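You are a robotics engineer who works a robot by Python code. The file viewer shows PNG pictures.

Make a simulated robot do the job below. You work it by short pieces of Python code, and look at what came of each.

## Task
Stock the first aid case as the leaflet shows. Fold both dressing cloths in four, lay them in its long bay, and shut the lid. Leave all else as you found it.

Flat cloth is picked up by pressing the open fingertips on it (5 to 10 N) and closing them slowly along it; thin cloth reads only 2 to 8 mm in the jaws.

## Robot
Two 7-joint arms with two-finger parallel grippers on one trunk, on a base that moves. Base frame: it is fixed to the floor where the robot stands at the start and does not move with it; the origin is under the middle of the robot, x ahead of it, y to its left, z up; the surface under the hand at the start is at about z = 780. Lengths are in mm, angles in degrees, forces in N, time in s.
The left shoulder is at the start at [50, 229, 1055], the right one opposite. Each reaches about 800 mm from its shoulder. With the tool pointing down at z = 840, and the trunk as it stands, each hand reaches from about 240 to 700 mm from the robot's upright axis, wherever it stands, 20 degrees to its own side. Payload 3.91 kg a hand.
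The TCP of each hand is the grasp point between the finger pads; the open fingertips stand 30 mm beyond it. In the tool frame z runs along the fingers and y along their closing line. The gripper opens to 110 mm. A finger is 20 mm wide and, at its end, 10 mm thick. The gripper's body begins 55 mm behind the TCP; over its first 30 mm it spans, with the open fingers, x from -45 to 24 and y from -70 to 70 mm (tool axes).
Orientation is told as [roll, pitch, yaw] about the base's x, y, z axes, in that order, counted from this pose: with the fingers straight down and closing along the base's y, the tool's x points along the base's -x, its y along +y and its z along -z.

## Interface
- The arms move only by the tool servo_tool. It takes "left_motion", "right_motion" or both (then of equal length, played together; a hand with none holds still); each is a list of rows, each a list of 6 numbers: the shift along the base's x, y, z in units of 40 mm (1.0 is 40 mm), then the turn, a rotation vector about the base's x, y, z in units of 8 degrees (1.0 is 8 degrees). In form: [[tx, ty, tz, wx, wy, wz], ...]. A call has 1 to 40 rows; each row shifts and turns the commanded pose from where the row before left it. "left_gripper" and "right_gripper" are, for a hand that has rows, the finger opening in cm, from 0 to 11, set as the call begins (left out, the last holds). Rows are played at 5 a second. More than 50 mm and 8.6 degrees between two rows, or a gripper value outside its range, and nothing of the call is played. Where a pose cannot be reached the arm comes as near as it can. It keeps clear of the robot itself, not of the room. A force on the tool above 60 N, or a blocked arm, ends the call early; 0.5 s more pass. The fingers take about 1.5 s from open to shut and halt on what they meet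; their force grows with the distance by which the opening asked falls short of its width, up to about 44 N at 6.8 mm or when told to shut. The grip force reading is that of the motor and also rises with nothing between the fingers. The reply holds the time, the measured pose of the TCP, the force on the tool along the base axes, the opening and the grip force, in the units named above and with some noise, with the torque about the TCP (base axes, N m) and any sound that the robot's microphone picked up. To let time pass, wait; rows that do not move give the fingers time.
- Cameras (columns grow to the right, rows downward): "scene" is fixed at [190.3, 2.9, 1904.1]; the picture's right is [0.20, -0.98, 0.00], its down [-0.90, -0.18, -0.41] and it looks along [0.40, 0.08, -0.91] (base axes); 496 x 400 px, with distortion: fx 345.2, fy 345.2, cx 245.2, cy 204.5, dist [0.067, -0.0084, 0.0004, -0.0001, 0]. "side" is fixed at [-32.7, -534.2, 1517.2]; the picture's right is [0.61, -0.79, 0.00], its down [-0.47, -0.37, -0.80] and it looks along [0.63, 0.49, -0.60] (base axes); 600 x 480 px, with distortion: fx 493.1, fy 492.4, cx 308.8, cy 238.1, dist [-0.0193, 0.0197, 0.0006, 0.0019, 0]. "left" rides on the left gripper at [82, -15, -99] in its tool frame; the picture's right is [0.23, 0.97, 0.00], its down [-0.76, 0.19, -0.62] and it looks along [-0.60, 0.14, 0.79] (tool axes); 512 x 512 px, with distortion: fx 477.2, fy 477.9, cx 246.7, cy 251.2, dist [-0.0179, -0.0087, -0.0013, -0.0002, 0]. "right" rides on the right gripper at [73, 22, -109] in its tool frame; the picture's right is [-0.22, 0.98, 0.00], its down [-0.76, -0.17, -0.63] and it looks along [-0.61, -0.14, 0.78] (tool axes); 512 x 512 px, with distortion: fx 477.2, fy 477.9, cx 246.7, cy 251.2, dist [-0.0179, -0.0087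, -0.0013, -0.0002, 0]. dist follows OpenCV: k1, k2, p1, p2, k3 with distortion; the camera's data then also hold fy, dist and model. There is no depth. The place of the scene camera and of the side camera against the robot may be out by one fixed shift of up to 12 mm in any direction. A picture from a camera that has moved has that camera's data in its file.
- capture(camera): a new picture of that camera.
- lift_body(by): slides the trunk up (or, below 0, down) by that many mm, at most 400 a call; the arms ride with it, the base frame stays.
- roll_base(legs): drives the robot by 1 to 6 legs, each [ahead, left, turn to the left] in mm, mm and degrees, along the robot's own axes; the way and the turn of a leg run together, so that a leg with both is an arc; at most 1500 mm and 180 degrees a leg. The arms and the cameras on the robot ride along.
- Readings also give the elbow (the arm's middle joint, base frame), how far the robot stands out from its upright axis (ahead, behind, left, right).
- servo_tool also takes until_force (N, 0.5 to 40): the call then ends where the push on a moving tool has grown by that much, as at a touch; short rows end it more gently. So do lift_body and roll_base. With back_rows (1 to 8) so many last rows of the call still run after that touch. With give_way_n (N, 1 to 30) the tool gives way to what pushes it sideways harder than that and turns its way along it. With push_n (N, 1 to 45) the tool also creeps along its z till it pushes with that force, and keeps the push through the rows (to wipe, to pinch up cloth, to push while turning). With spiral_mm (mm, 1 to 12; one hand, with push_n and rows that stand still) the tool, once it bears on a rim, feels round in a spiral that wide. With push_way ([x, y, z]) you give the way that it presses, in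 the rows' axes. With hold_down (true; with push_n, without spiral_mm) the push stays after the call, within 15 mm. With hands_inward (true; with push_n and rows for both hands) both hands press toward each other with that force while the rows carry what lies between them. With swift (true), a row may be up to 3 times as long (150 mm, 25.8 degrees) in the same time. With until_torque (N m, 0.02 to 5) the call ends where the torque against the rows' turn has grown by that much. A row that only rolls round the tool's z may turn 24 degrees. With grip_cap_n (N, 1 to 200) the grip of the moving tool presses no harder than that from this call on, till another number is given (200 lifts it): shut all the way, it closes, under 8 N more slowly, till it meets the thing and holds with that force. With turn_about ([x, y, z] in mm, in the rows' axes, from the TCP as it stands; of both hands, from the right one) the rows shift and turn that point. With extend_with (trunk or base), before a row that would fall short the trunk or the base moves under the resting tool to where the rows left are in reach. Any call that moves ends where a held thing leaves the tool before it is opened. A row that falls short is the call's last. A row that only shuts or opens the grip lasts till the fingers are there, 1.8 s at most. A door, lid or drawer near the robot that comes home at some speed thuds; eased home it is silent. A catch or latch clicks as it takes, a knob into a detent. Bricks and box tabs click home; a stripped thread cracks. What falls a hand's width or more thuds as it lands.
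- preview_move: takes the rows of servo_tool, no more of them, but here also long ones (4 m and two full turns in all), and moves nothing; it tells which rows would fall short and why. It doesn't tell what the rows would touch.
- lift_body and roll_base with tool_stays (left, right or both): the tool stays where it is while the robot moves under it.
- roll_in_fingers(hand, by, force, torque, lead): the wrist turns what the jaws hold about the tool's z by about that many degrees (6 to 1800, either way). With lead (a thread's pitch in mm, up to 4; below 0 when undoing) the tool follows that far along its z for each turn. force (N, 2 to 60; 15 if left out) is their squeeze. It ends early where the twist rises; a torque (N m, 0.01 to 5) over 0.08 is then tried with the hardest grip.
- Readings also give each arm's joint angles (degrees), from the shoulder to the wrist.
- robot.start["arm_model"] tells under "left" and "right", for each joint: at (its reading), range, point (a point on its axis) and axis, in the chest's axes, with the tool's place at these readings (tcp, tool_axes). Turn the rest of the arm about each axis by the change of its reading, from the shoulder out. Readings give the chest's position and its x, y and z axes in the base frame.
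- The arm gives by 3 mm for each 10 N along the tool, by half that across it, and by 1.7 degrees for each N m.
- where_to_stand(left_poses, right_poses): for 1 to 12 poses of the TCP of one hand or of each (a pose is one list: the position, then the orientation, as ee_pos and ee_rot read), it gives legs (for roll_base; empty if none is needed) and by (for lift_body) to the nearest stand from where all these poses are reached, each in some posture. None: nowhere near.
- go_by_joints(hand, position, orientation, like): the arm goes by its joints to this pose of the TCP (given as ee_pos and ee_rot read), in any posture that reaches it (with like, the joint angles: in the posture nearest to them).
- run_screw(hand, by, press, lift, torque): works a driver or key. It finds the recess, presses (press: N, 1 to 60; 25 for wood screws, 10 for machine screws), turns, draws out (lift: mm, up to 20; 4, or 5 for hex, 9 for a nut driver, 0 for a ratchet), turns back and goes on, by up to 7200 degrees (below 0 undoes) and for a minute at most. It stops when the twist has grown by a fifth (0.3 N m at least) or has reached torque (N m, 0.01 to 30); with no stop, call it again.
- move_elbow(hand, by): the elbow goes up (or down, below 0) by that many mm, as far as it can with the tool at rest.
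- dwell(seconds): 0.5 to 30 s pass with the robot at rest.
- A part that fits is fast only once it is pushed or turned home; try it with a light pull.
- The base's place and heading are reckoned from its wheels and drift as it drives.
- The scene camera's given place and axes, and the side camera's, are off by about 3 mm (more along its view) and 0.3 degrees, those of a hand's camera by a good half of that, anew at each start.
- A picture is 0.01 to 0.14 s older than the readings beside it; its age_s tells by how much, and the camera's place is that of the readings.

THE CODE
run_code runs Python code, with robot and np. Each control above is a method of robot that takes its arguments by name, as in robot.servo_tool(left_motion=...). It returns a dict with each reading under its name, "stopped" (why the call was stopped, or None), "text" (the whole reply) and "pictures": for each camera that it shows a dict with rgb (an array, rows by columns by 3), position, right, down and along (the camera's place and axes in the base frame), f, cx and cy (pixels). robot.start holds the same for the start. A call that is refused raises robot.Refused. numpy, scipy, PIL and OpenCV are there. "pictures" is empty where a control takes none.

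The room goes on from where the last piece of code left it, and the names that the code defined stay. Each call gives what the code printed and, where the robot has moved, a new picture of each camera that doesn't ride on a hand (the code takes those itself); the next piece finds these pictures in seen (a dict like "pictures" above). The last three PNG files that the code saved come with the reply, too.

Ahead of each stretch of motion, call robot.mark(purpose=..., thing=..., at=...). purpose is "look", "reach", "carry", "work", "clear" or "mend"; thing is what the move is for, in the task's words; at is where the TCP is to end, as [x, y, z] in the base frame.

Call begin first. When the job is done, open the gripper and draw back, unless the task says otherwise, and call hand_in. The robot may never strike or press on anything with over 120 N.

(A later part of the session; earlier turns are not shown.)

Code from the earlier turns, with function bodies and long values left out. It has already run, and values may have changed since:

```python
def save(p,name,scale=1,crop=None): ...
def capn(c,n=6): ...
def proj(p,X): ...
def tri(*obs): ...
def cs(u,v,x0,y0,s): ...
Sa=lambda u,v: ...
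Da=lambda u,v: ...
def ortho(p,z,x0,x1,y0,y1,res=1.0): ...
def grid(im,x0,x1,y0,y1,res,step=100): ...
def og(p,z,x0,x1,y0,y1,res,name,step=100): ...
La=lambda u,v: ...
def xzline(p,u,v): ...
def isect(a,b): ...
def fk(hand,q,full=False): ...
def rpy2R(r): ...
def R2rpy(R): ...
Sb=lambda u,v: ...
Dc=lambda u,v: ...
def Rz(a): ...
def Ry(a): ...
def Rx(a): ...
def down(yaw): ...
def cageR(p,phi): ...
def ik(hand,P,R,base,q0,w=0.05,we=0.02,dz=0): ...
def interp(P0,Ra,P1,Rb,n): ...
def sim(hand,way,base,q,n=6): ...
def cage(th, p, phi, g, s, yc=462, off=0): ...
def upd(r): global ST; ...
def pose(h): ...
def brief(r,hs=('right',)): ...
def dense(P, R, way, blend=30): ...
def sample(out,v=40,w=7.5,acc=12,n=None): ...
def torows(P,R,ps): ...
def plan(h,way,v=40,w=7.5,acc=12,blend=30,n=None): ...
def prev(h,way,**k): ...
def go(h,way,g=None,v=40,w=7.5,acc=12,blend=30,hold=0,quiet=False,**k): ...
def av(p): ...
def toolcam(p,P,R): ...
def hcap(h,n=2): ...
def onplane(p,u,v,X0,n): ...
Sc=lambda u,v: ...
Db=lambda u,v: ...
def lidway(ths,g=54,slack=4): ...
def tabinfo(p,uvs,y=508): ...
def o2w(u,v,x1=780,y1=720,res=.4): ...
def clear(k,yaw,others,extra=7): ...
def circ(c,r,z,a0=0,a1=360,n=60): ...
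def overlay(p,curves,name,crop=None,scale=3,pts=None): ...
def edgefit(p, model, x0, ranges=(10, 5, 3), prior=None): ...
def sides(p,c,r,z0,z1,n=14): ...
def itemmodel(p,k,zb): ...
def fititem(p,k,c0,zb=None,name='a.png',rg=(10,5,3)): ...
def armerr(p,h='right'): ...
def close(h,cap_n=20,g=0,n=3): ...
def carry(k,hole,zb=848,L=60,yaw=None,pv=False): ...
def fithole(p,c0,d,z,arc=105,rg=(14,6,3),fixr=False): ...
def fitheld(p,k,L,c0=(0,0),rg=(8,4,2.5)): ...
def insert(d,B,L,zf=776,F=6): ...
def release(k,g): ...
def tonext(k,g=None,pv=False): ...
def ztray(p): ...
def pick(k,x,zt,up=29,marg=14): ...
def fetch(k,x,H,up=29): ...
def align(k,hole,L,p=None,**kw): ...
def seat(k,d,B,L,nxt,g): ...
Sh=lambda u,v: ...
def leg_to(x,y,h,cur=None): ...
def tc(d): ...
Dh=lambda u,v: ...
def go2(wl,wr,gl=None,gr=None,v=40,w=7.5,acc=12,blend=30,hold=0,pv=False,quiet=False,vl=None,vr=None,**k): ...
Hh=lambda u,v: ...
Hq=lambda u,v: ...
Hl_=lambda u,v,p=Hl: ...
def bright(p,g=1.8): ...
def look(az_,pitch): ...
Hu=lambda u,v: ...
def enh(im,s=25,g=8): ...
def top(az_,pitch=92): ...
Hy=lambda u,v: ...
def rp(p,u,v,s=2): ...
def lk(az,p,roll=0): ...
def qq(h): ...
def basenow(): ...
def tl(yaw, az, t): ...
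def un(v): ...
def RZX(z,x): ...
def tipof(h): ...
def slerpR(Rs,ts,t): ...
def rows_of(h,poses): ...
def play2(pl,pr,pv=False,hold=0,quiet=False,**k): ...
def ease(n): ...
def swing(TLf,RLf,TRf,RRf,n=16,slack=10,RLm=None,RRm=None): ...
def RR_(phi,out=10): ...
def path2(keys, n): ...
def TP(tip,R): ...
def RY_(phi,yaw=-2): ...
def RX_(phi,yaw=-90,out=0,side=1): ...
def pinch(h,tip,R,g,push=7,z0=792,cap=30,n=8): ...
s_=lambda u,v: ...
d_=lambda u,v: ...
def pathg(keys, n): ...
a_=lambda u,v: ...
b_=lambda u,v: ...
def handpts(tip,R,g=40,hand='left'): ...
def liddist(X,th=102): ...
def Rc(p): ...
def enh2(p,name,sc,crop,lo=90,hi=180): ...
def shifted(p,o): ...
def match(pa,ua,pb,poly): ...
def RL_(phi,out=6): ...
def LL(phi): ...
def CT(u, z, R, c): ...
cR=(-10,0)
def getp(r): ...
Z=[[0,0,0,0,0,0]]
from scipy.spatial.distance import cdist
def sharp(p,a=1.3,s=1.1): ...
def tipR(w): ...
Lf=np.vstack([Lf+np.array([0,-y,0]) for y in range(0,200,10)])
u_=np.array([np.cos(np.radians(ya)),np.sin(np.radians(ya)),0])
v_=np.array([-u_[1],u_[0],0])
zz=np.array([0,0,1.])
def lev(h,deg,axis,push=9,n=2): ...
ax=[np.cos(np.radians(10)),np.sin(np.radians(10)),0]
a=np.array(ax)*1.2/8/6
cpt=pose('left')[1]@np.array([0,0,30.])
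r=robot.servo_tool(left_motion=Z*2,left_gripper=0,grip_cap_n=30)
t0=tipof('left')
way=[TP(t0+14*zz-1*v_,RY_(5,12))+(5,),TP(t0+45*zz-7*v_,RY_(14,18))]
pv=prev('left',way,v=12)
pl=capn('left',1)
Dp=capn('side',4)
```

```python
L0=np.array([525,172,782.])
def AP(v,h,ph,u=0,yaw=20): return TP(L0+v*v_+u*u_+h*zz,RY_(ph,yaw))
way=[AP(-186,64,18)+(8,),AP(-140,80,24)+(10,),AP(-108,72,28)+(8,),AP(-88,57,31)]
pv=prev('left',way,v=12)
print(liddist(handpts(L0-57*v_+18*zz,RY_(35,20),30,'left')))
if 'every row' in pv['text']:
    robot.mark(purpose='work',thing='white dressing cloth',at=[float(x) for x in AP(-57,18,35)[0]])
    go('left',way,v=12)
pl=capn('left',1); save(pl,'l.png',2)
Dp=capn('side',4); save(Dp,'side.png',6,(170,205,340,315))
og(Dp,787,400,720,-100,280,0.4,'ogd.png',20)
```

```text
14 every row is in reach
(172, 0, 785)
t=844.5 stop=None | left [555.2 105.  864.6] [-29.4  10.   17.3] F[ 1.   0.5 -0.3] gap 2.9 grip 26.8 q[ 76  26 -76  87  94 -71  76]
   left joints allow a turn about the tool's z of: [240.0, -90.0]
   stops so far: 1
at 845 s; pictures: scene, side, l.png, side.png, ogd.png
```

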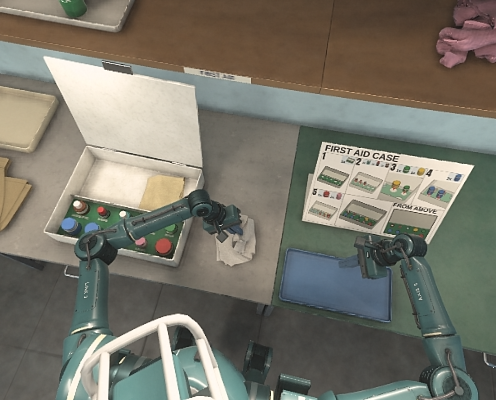

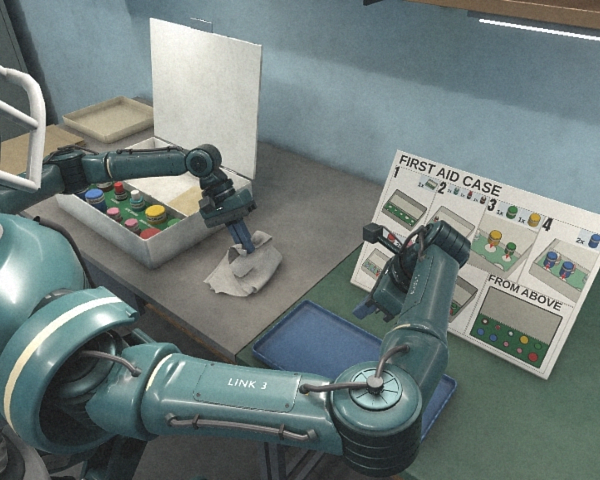

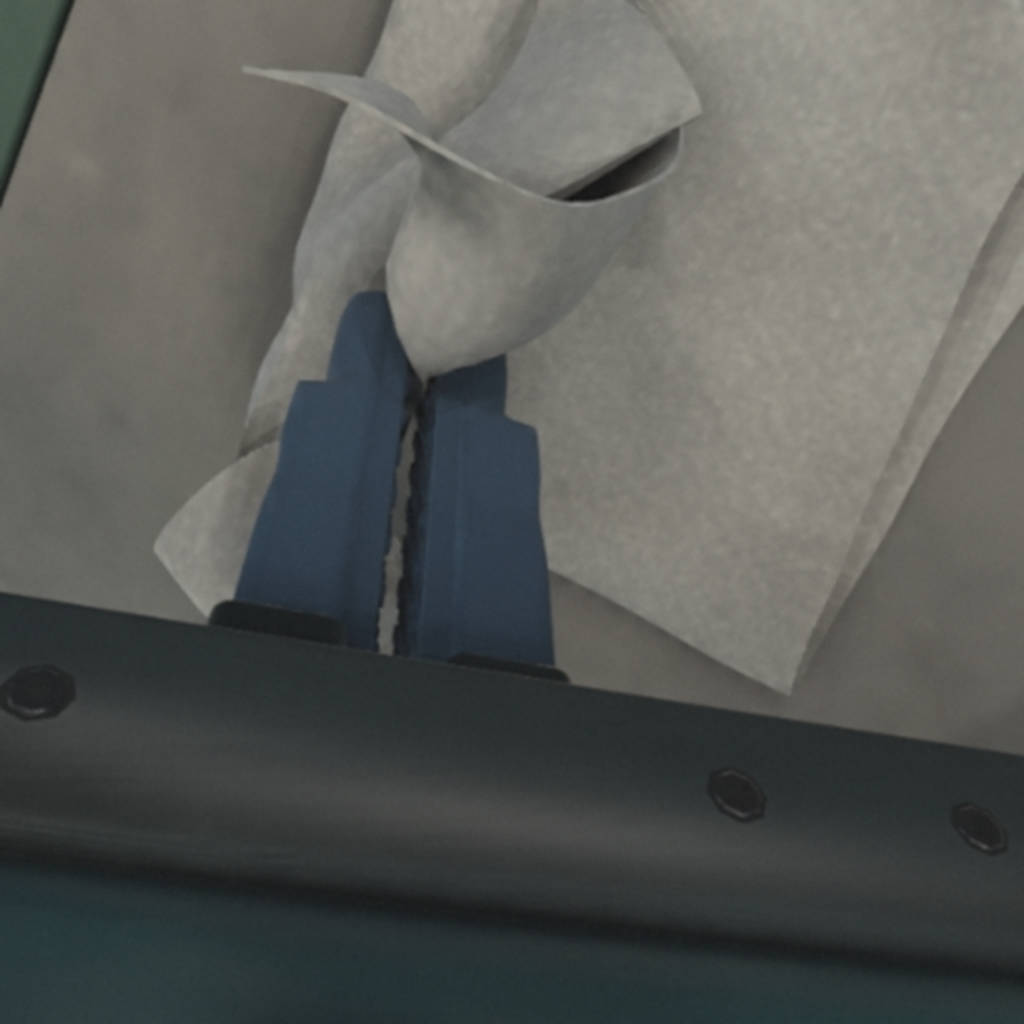

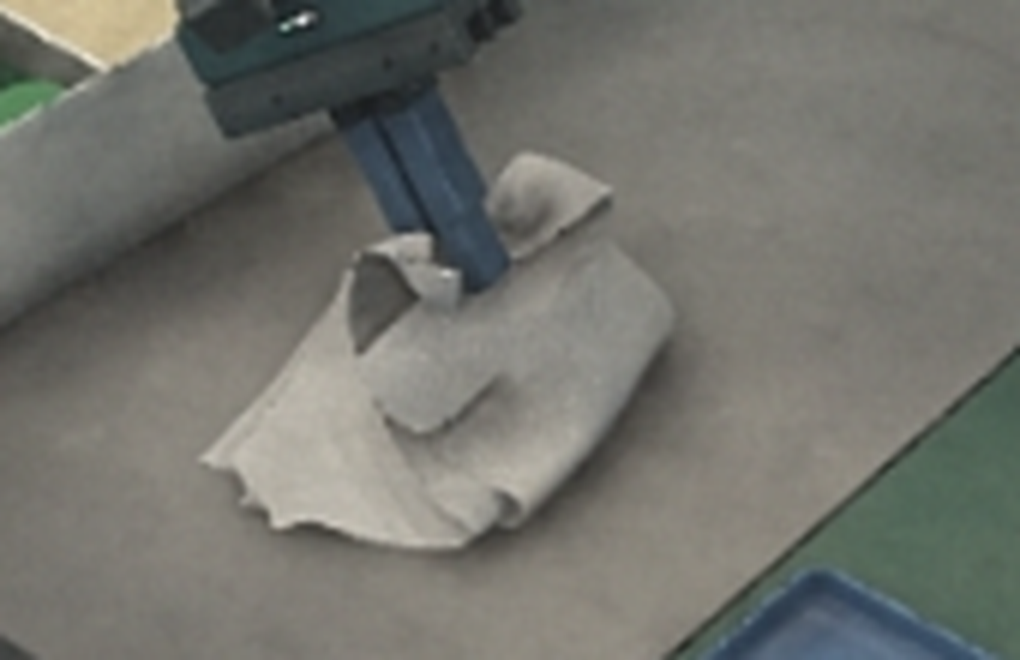

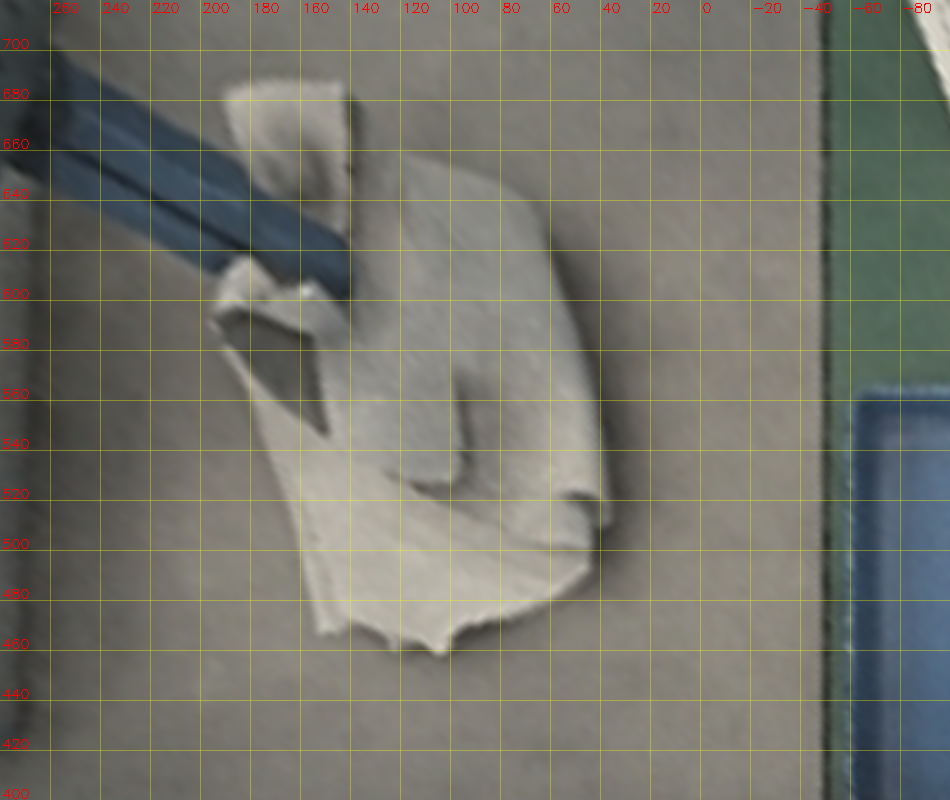

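```python
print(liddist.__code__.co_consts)
for ph in (35,30,25,20):
    X=handpts(L0-57*v_+18*zz,RY_(ph,20),30,'left')
    m=X[:,2]<880
    i=np.argmax(np.where(m,X[:,1],-1e9))
    print(ph,liddist(X),X[i], np.round(RY_(ph,20).T@(X[i]-(L0-57*v_+18*zz))))
og(pl,782,460,680,0,240,0.25,'ogl.png',20)
Sp=capn('scene',4); og(Sp,787,420,700,-20,280,0.33,'og.png',20)
```

```text
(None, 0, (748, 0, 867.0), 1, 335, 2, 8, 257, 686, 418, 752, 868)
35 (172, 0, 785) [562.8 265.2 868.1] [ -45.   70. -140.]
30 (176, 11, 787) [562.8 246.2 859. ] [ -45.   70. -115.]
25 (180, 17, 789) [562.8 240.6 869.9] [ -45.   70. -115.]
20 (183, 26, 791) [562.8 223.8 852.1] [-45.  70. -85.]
at 845 s; pictures: ogl.png, og.png
```

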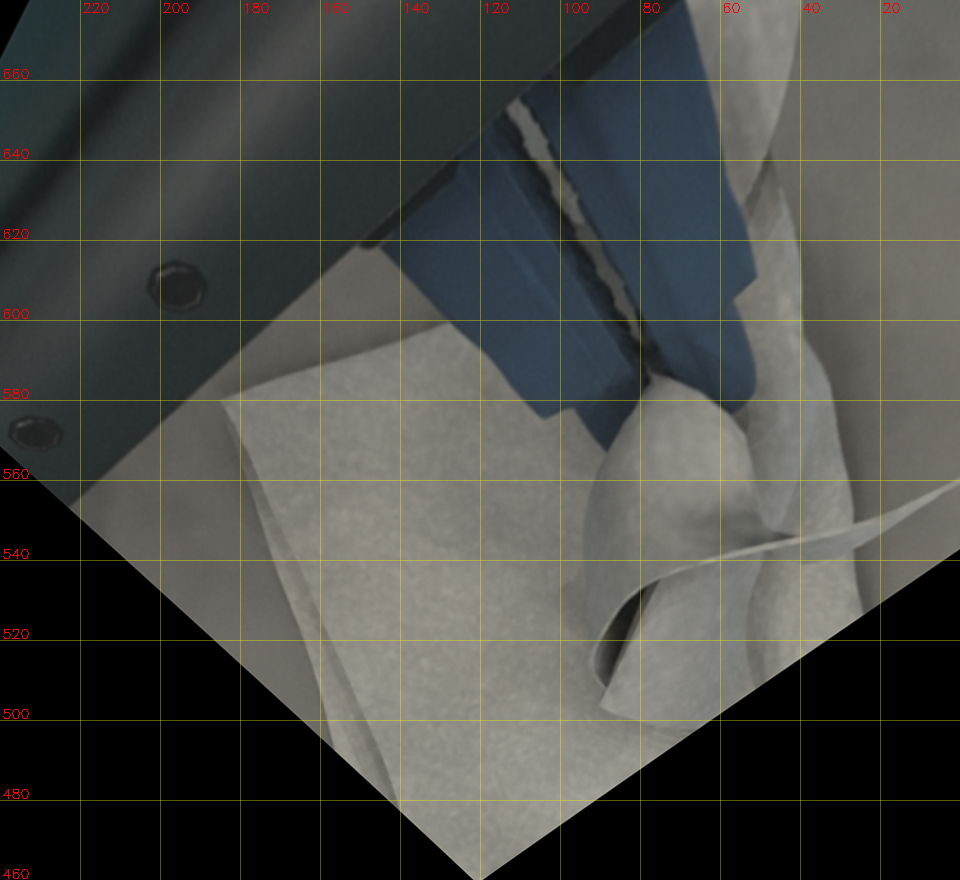

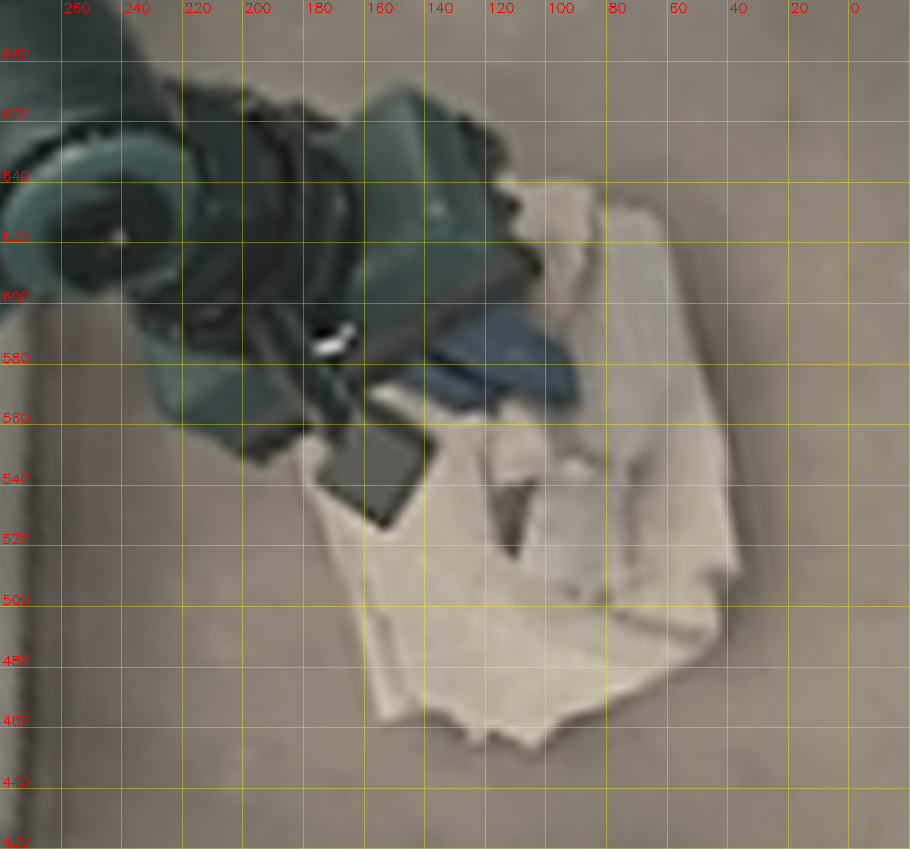

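```python
way=[AP(-72,38,30,yaw=18)+(6,),AP(-61,15,28,yaw=17)]
print(liddist(handpts(L0-61*v_+15*zz,RY_(28,17),30,'left')))
pv=prev('left',way,v=10)
if 'every row' in pv['text']:
    go('left',way,v=10)
pl=capn('left',1); save(pl,'l.png',2)
Dp=capn('side',4); save(Dp,'side.png',6,(170,205,340,315))
Sp=capn('scene',4); og(Sp,787,420,700,-20,280,0.33,'og.png',20)
```

```text
(176, 16, 784)
6 every row is in reach
t=846.2 stop=None | left [546.2 129.6 823.7] [-27.2   8.   15. ] F[ 0.6  0.3 -0.2] gap 2.9 grip 27.2 q[ 74  30 -79  89  92 -69  72]
   left joints allow a turn about the tool's z of: [240.0, -100.0]
   stops so far: 1
at 846 s; pictures: scene, side, l.png, side.png, og.png
```

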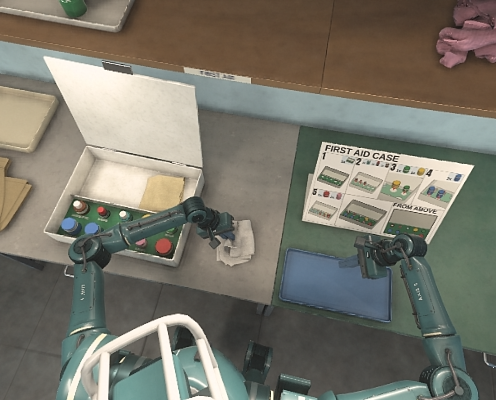

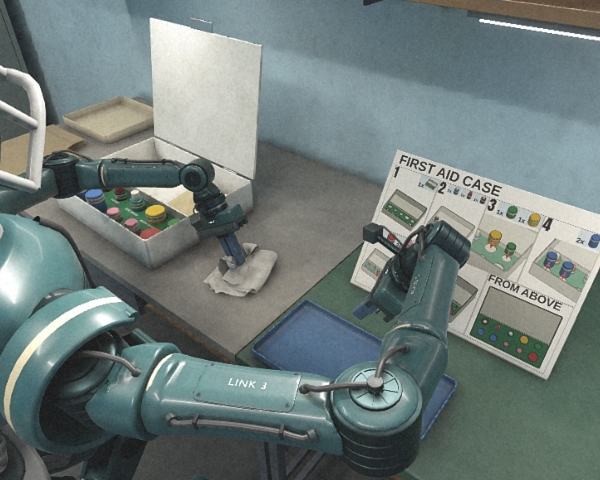

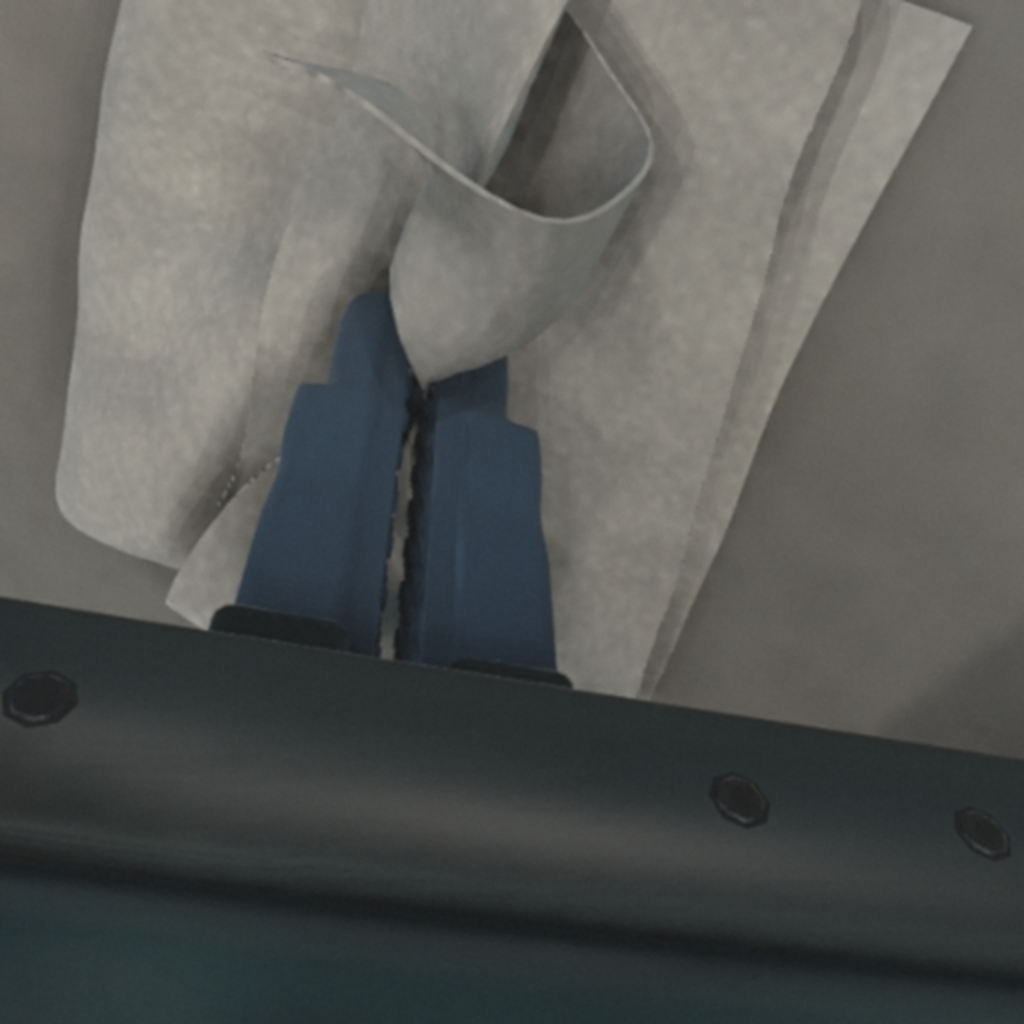

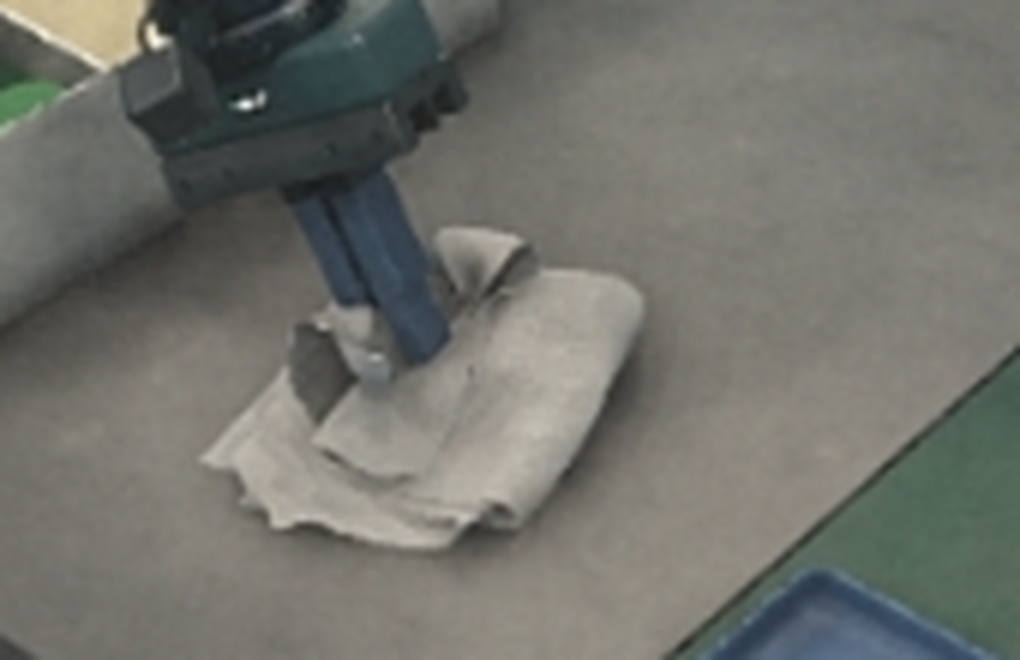

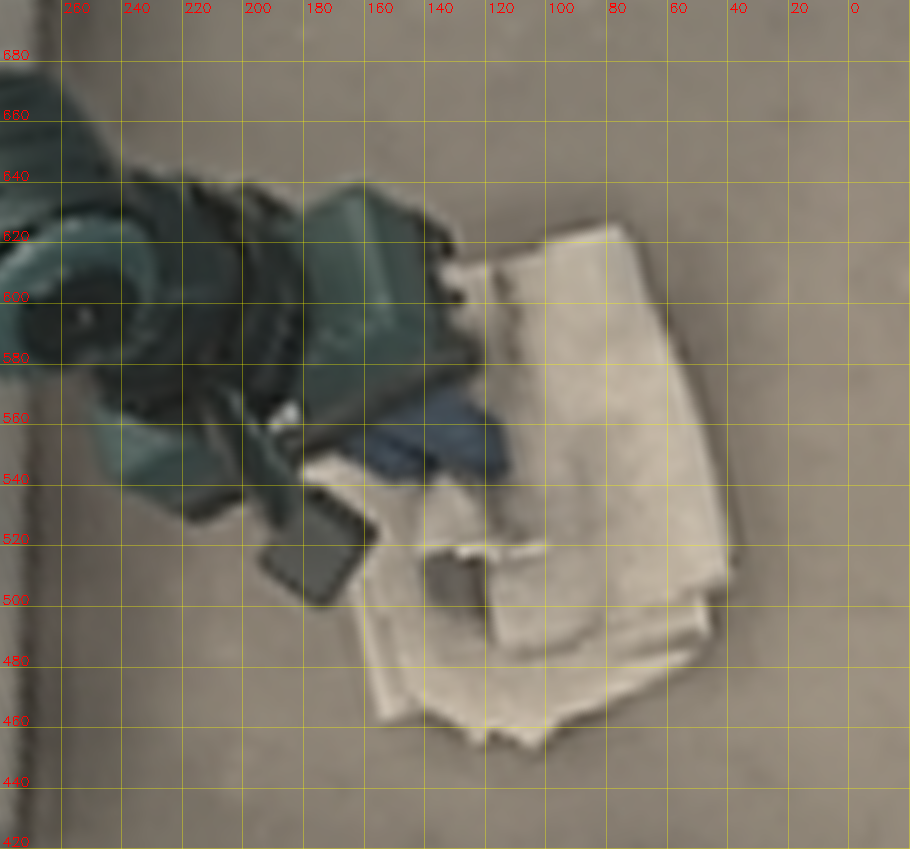

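```python
ya=17; u_=np.array([np.cos(np.radians(ya)),np.sin(np.radians(ya)),0]); v_=np.array([-u_[1],u_[0],0])
RRp=Rz(17)@RR_(0,40)
H_=np.array([557.,60,0])
w_=CT(0,779,RRp,cR); XR=handpts(tipR(w_),RRp,0,'right')
XL=handpts(tipof('left'),pose('left')[1],3,'left')
print(cdist(XL,XR).min(), cdist(XR,Lf).min())
wr=[TP(np.array([560,-60,860.]),RRp)+(25,),(CT(0,815,RRp,cR)[0]-6*v_,RRp,10),CT(0,783,RRp,cR)]
pv=prev('right',wr,v=24)
if 'every row' in pv['text']:
    robot.mark(purpose='work',thing='white dressing cloth',at=[float(x) for x in w_[0]])
    go('right',wr,v=24,quiet=True)
    r=robot.servo_tool(right_motion=Z*5,push_n=9,push_way=[0,0,-1],hold_down=True); upd(r); print(r['right_force'],tipof('right'))
pl=capn('left',1); save(pl,'l.png',2)
pr=capn('right',1); save(pr,'r.png',2)
Dp=capn('side',4); save(Dp,'side.png',6,(170,205,340,315))
```

```text
32.19031273859857 84.0879744666398
16 every row is in reach
[-1.9, -0.4, 6.7] [555.1  67.4 783.7]
at 851 s; pictures: scene, side, l.png, r.png, side.png
```

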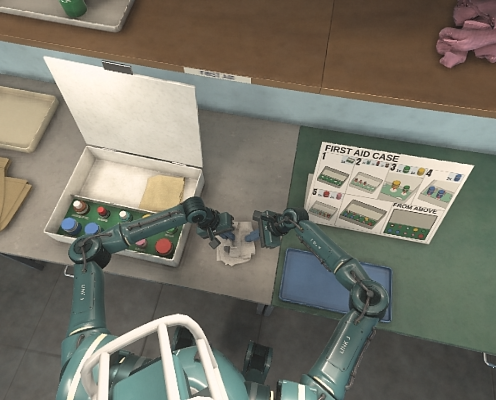

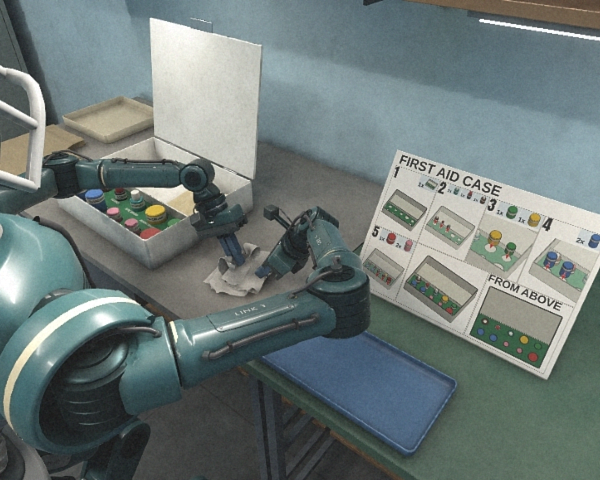

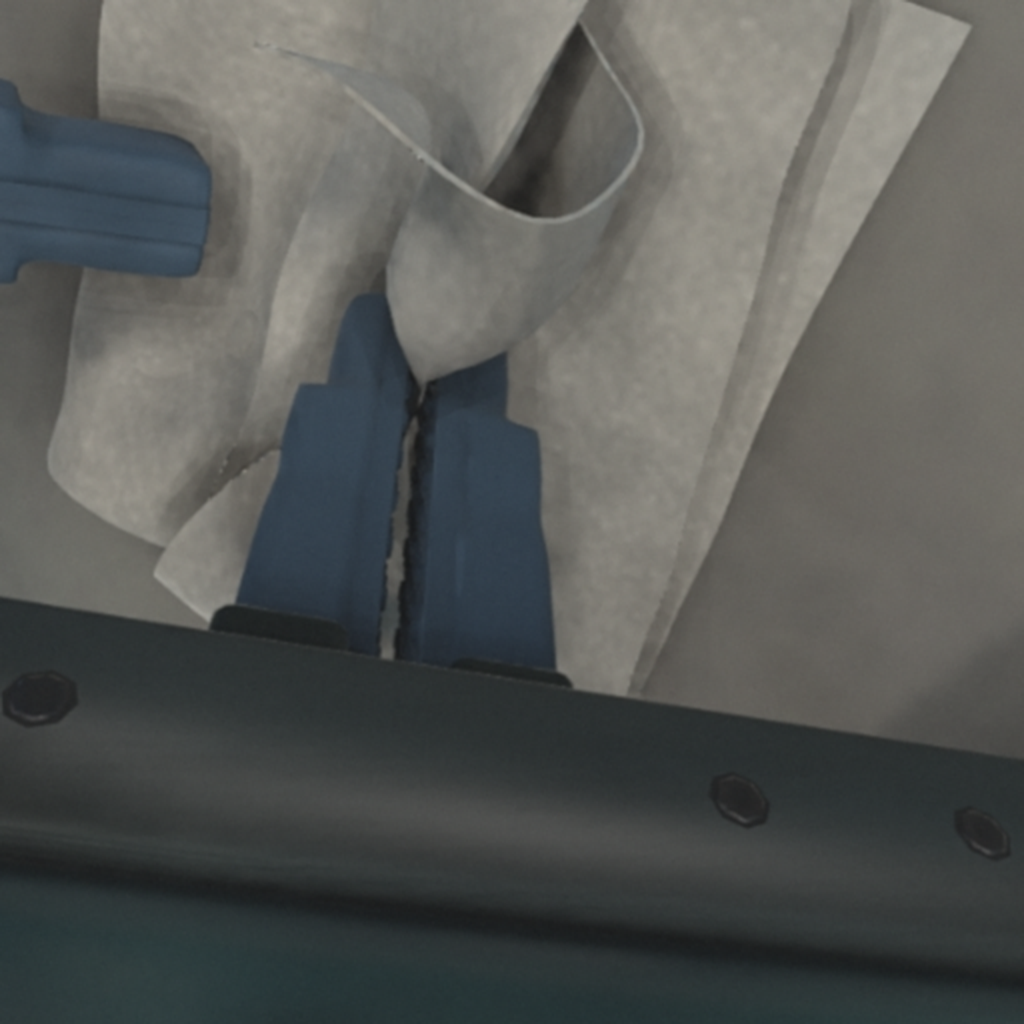

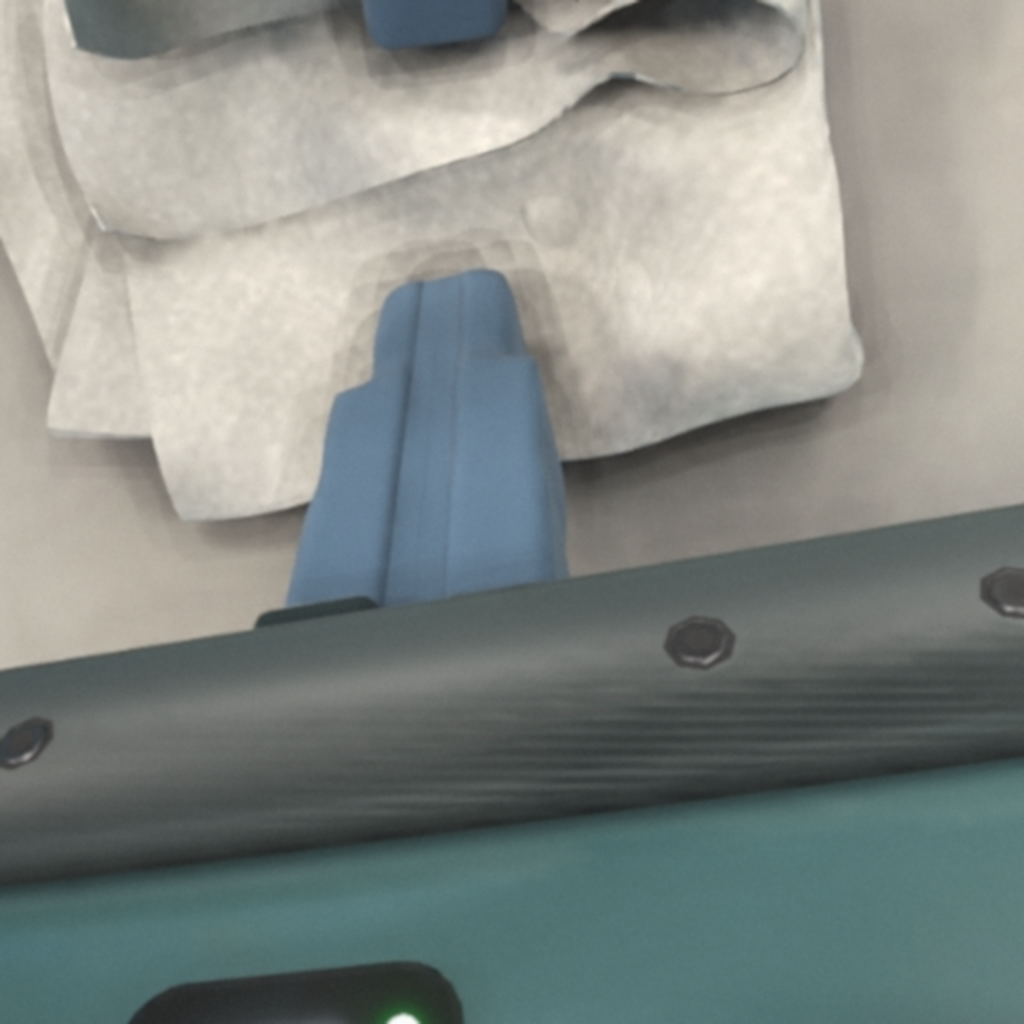

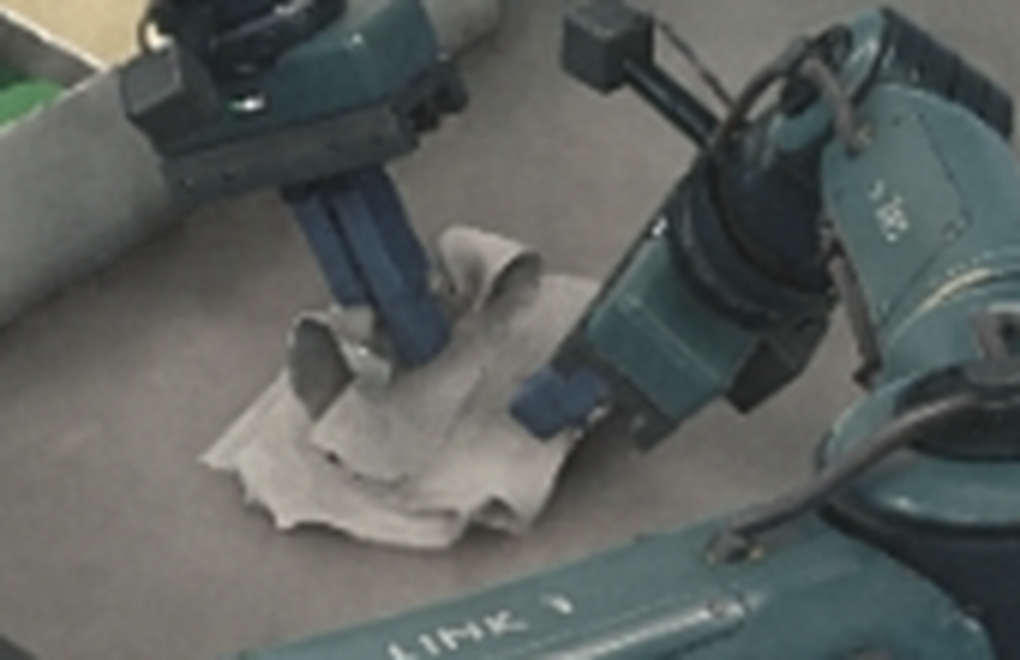

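```python
L1=np.array([522,165,782.])
t0=tipof('left'); RLn=pose('left')[1]
def SP(v,h,tilt,u=0): return TP(L1+v*v_+u*u_+h*zz,Rz(17)@RR_(0,-tilt))
XR=handpts(tipof('right'),pose('right')[1],0,'right')
way=[TP(t0-45*RLn[:,2]*np.array([1,0.6,1]),RLn)+(10,),TP(L1-50*v_+80*zz,Rz(-45)@RY_(24,17)@np.eye(3) if False else tl(-28,287,22))+(15,),SP(-70,62,26)]
for w_ in way+[SP(-108,3,30),SP(-60,3,18),SP(-20,3,6),SP(12,3,0)]:
    X=handpts(tipR(w_),w_[1],66,'left'); print(np.round(tipR(w_)),round(cdist(X,XR).min()),liddist(X))
print(np.round(tl(-28,287,22),2)); print(np.round(SP(0,0,26)[1],2))
print(prev('left',way,v=24)['text'])
```

```text
[546. 128. 837.] 46 (177, 19, 816)
[537. 117. 862.] 39 (173, 63, 848)
[542.  98. 844.] 40 (181, 41, 840)
[554.  62. 785.] 24 (179, 30, 780)
[540. 108. 785.] 40 (176, 18, 782)
[528. 146. 785.] 65 (173, 24, 784)
[518. 176. 785.] 82 (173, 36, 785)
[[-0.9  0.5  0.1]
 [ 0.4  0.8 -0.4]
 [-0.3 -0.3 -0.9]]
[[-0.3  1.   0.1]
 [ 0.9  0.3 -0.4]
 [-0.4 -0.  -0.9]]
16 every row is in reach
every row is in reach
at 851 s; pictures: scene, side
```

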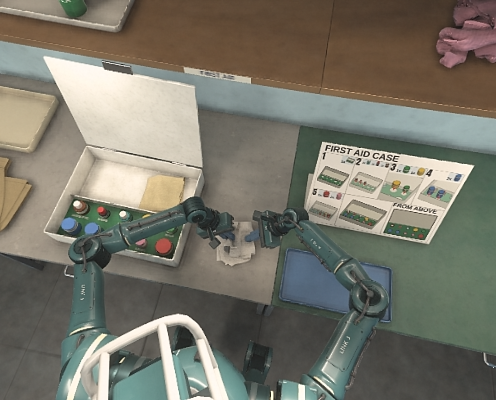

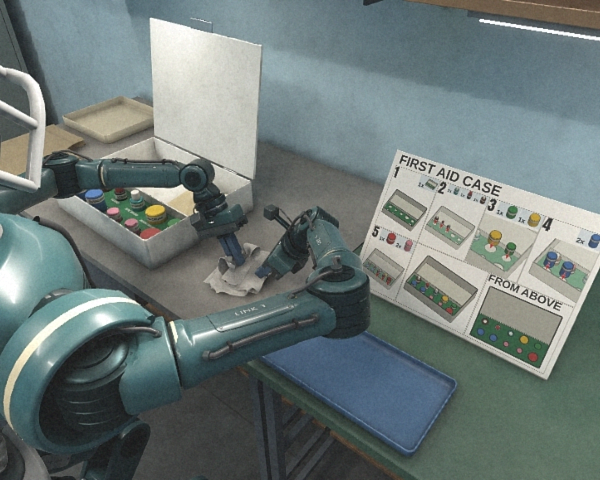

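```python
robot.mark(purpose='work',thing='white dressing cloth',at=[float(x) for x in way[-1][0]])
r=robot.servo_tool(left_motion=[[0,0,0.05,0,0,0]]*2,left_gripper=2.4); upd(r)
go('left',way,g=66,v=24)
pl=capn('left',1); save(pl,'l.png',2)
pr=capn('right',1); save(pr,'r.png',2)
Dp=capn('side',4); save(Dp,'side.png',6,(170,205,340,315))
```

```text
t=855.6 stop=None | left [538.4 110.3 870.9] [  0.2 -26.1 -73.2] F[ 3.1 -1.9  1.6] gap 66.1 grip 0.2 q[ 81  29 -81  97  85 -70  -6]
   left joints allow a turn about the tool's z of: [160.0, -180.0]
   stops so far: 1
at 856 s; pictures: scene, side, l.png, r.png, side.png
```

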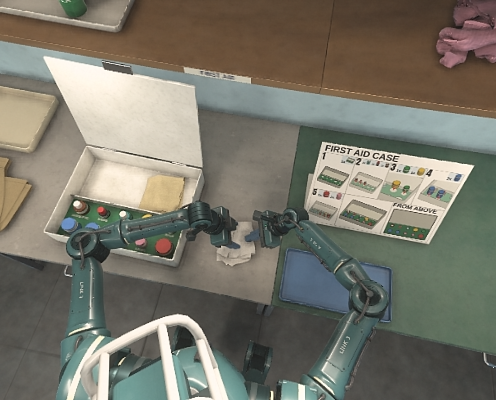

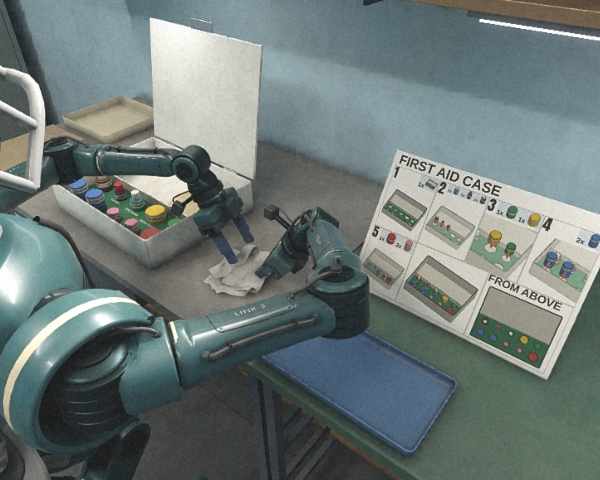

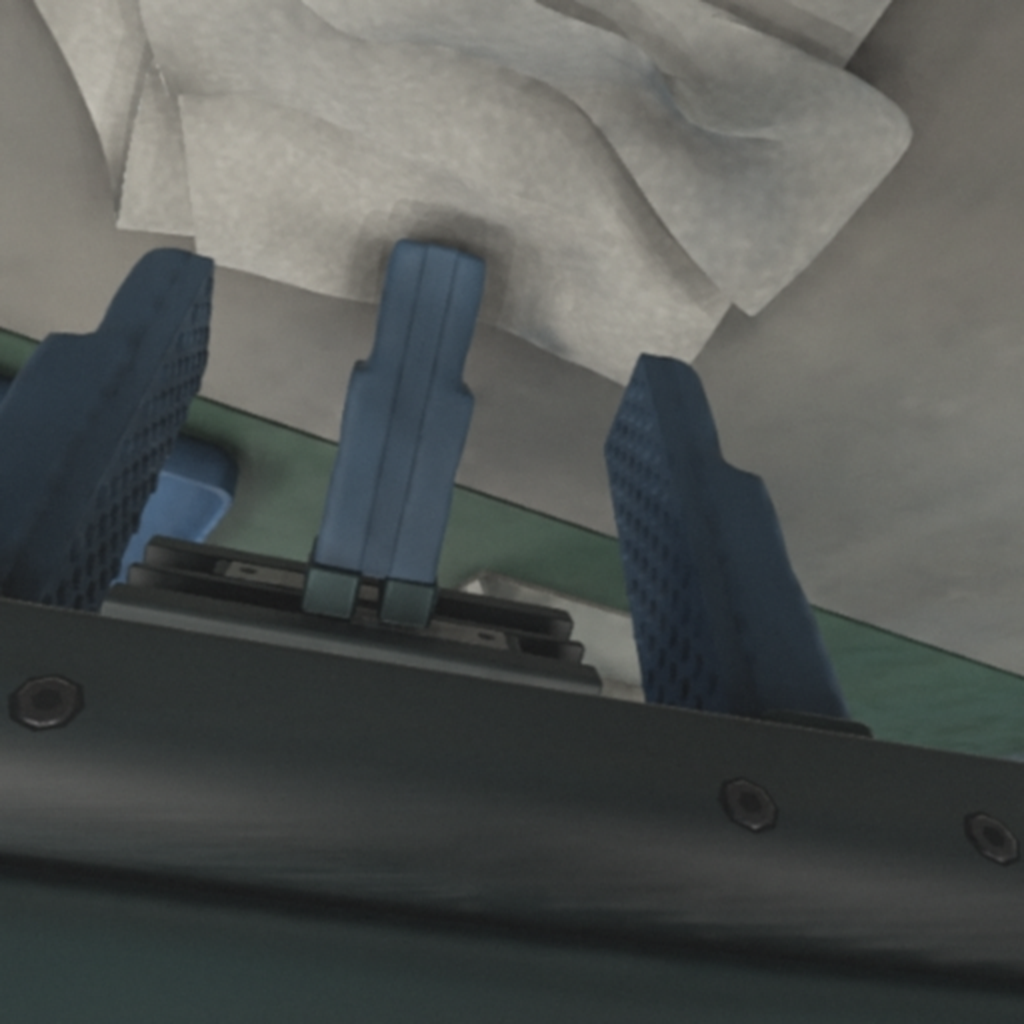

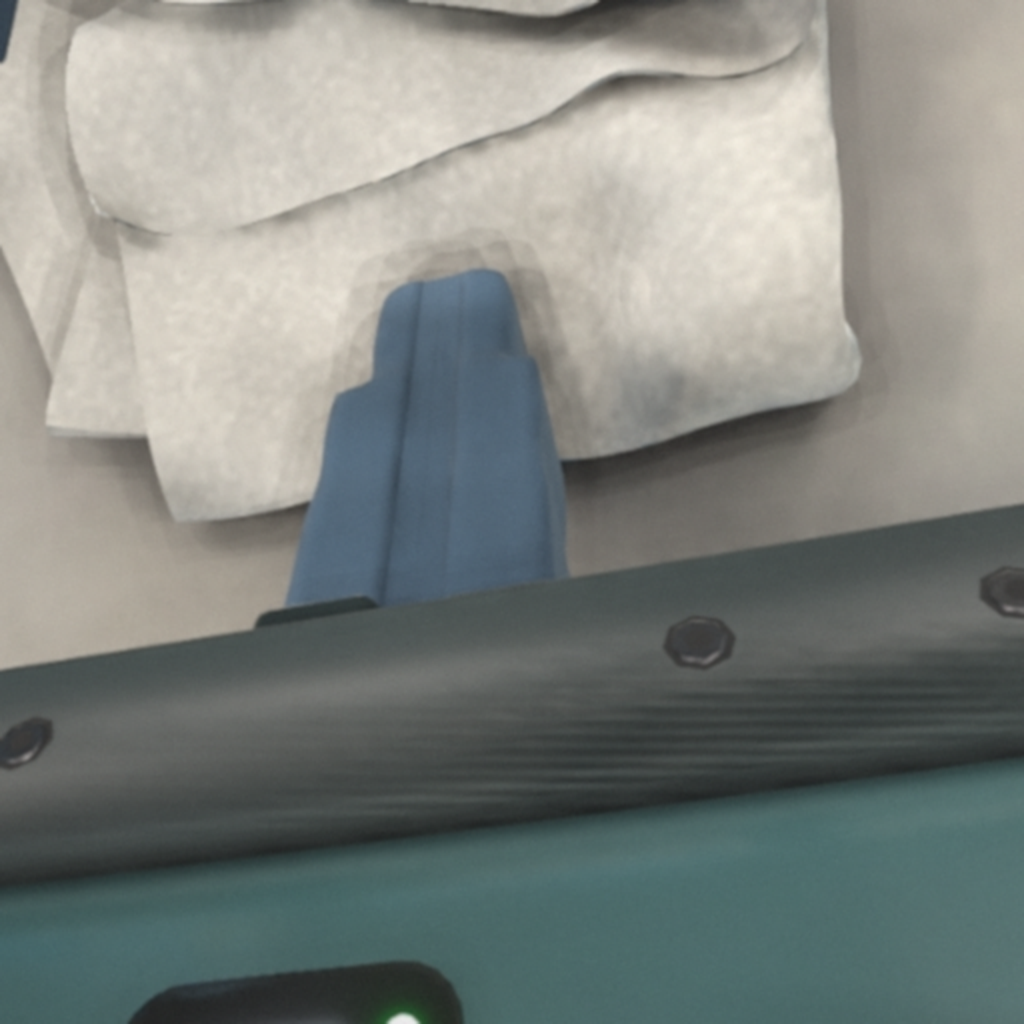

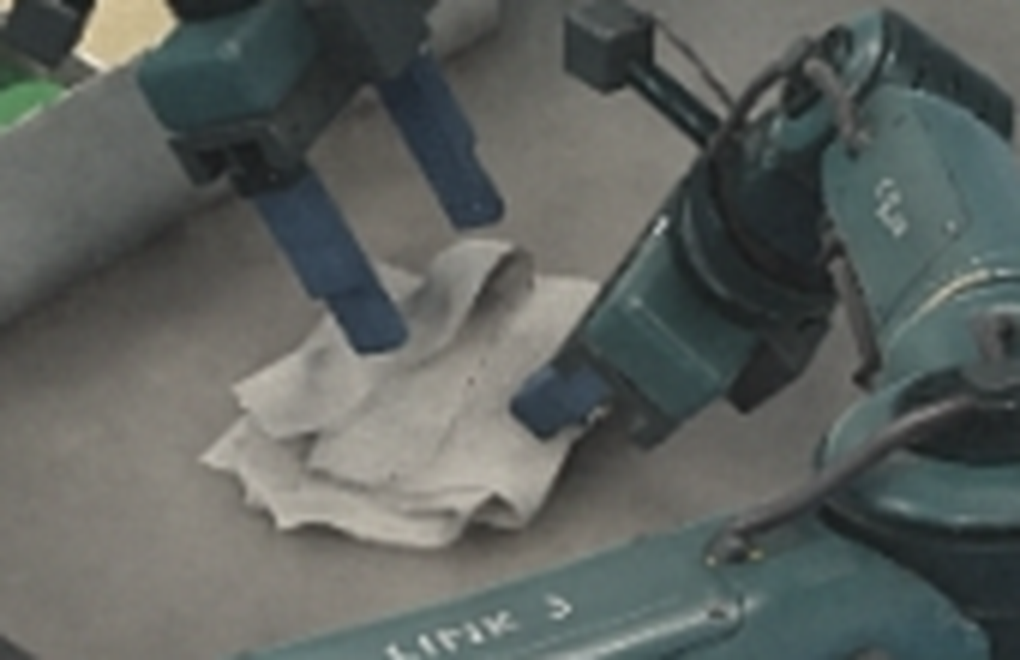

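```python
og(pr,784,440,660,10,200,0.25,'ogr.png',20)
og(pl,788,440,660,10,200,0.25,'ogl.png',20)
Sp=capn('scene',4); og(Sp,791,420,700,-20,280,0.33,'og.png',20)
for uu in (-38,0,38):
    print(uu,[tuple(np.round((L1+v*v_+uu*u_)[:2])) for v in (-115,-90,-60,0)])
```

```text
-38 [(np.float64(519.0), np.float64(44.0)), (np.float64(512.0), np.float64(68.0)), (np.float64(503.0), np.float64(97.0)), (np.float64(486.0), np.float64(154.0))]
0 [(np.float64(556.0), np.float64(55.0)), (np.float64(548.0), np.float64(79.0)), (np.float64(540.0), np.float64(108.0)), (np.float64(522.0), np.float64(165.0))]
38 [(np.float64(592.0), np.float64(66.0)), (np.float64(585.0), np.float64(90.0)), (np.float64(576.0), np.float64(119.0)), (np.float64(558.0), np.float64(176.0))]
at 856 s; pictures: ogr.png, ogl.png, og.png
```

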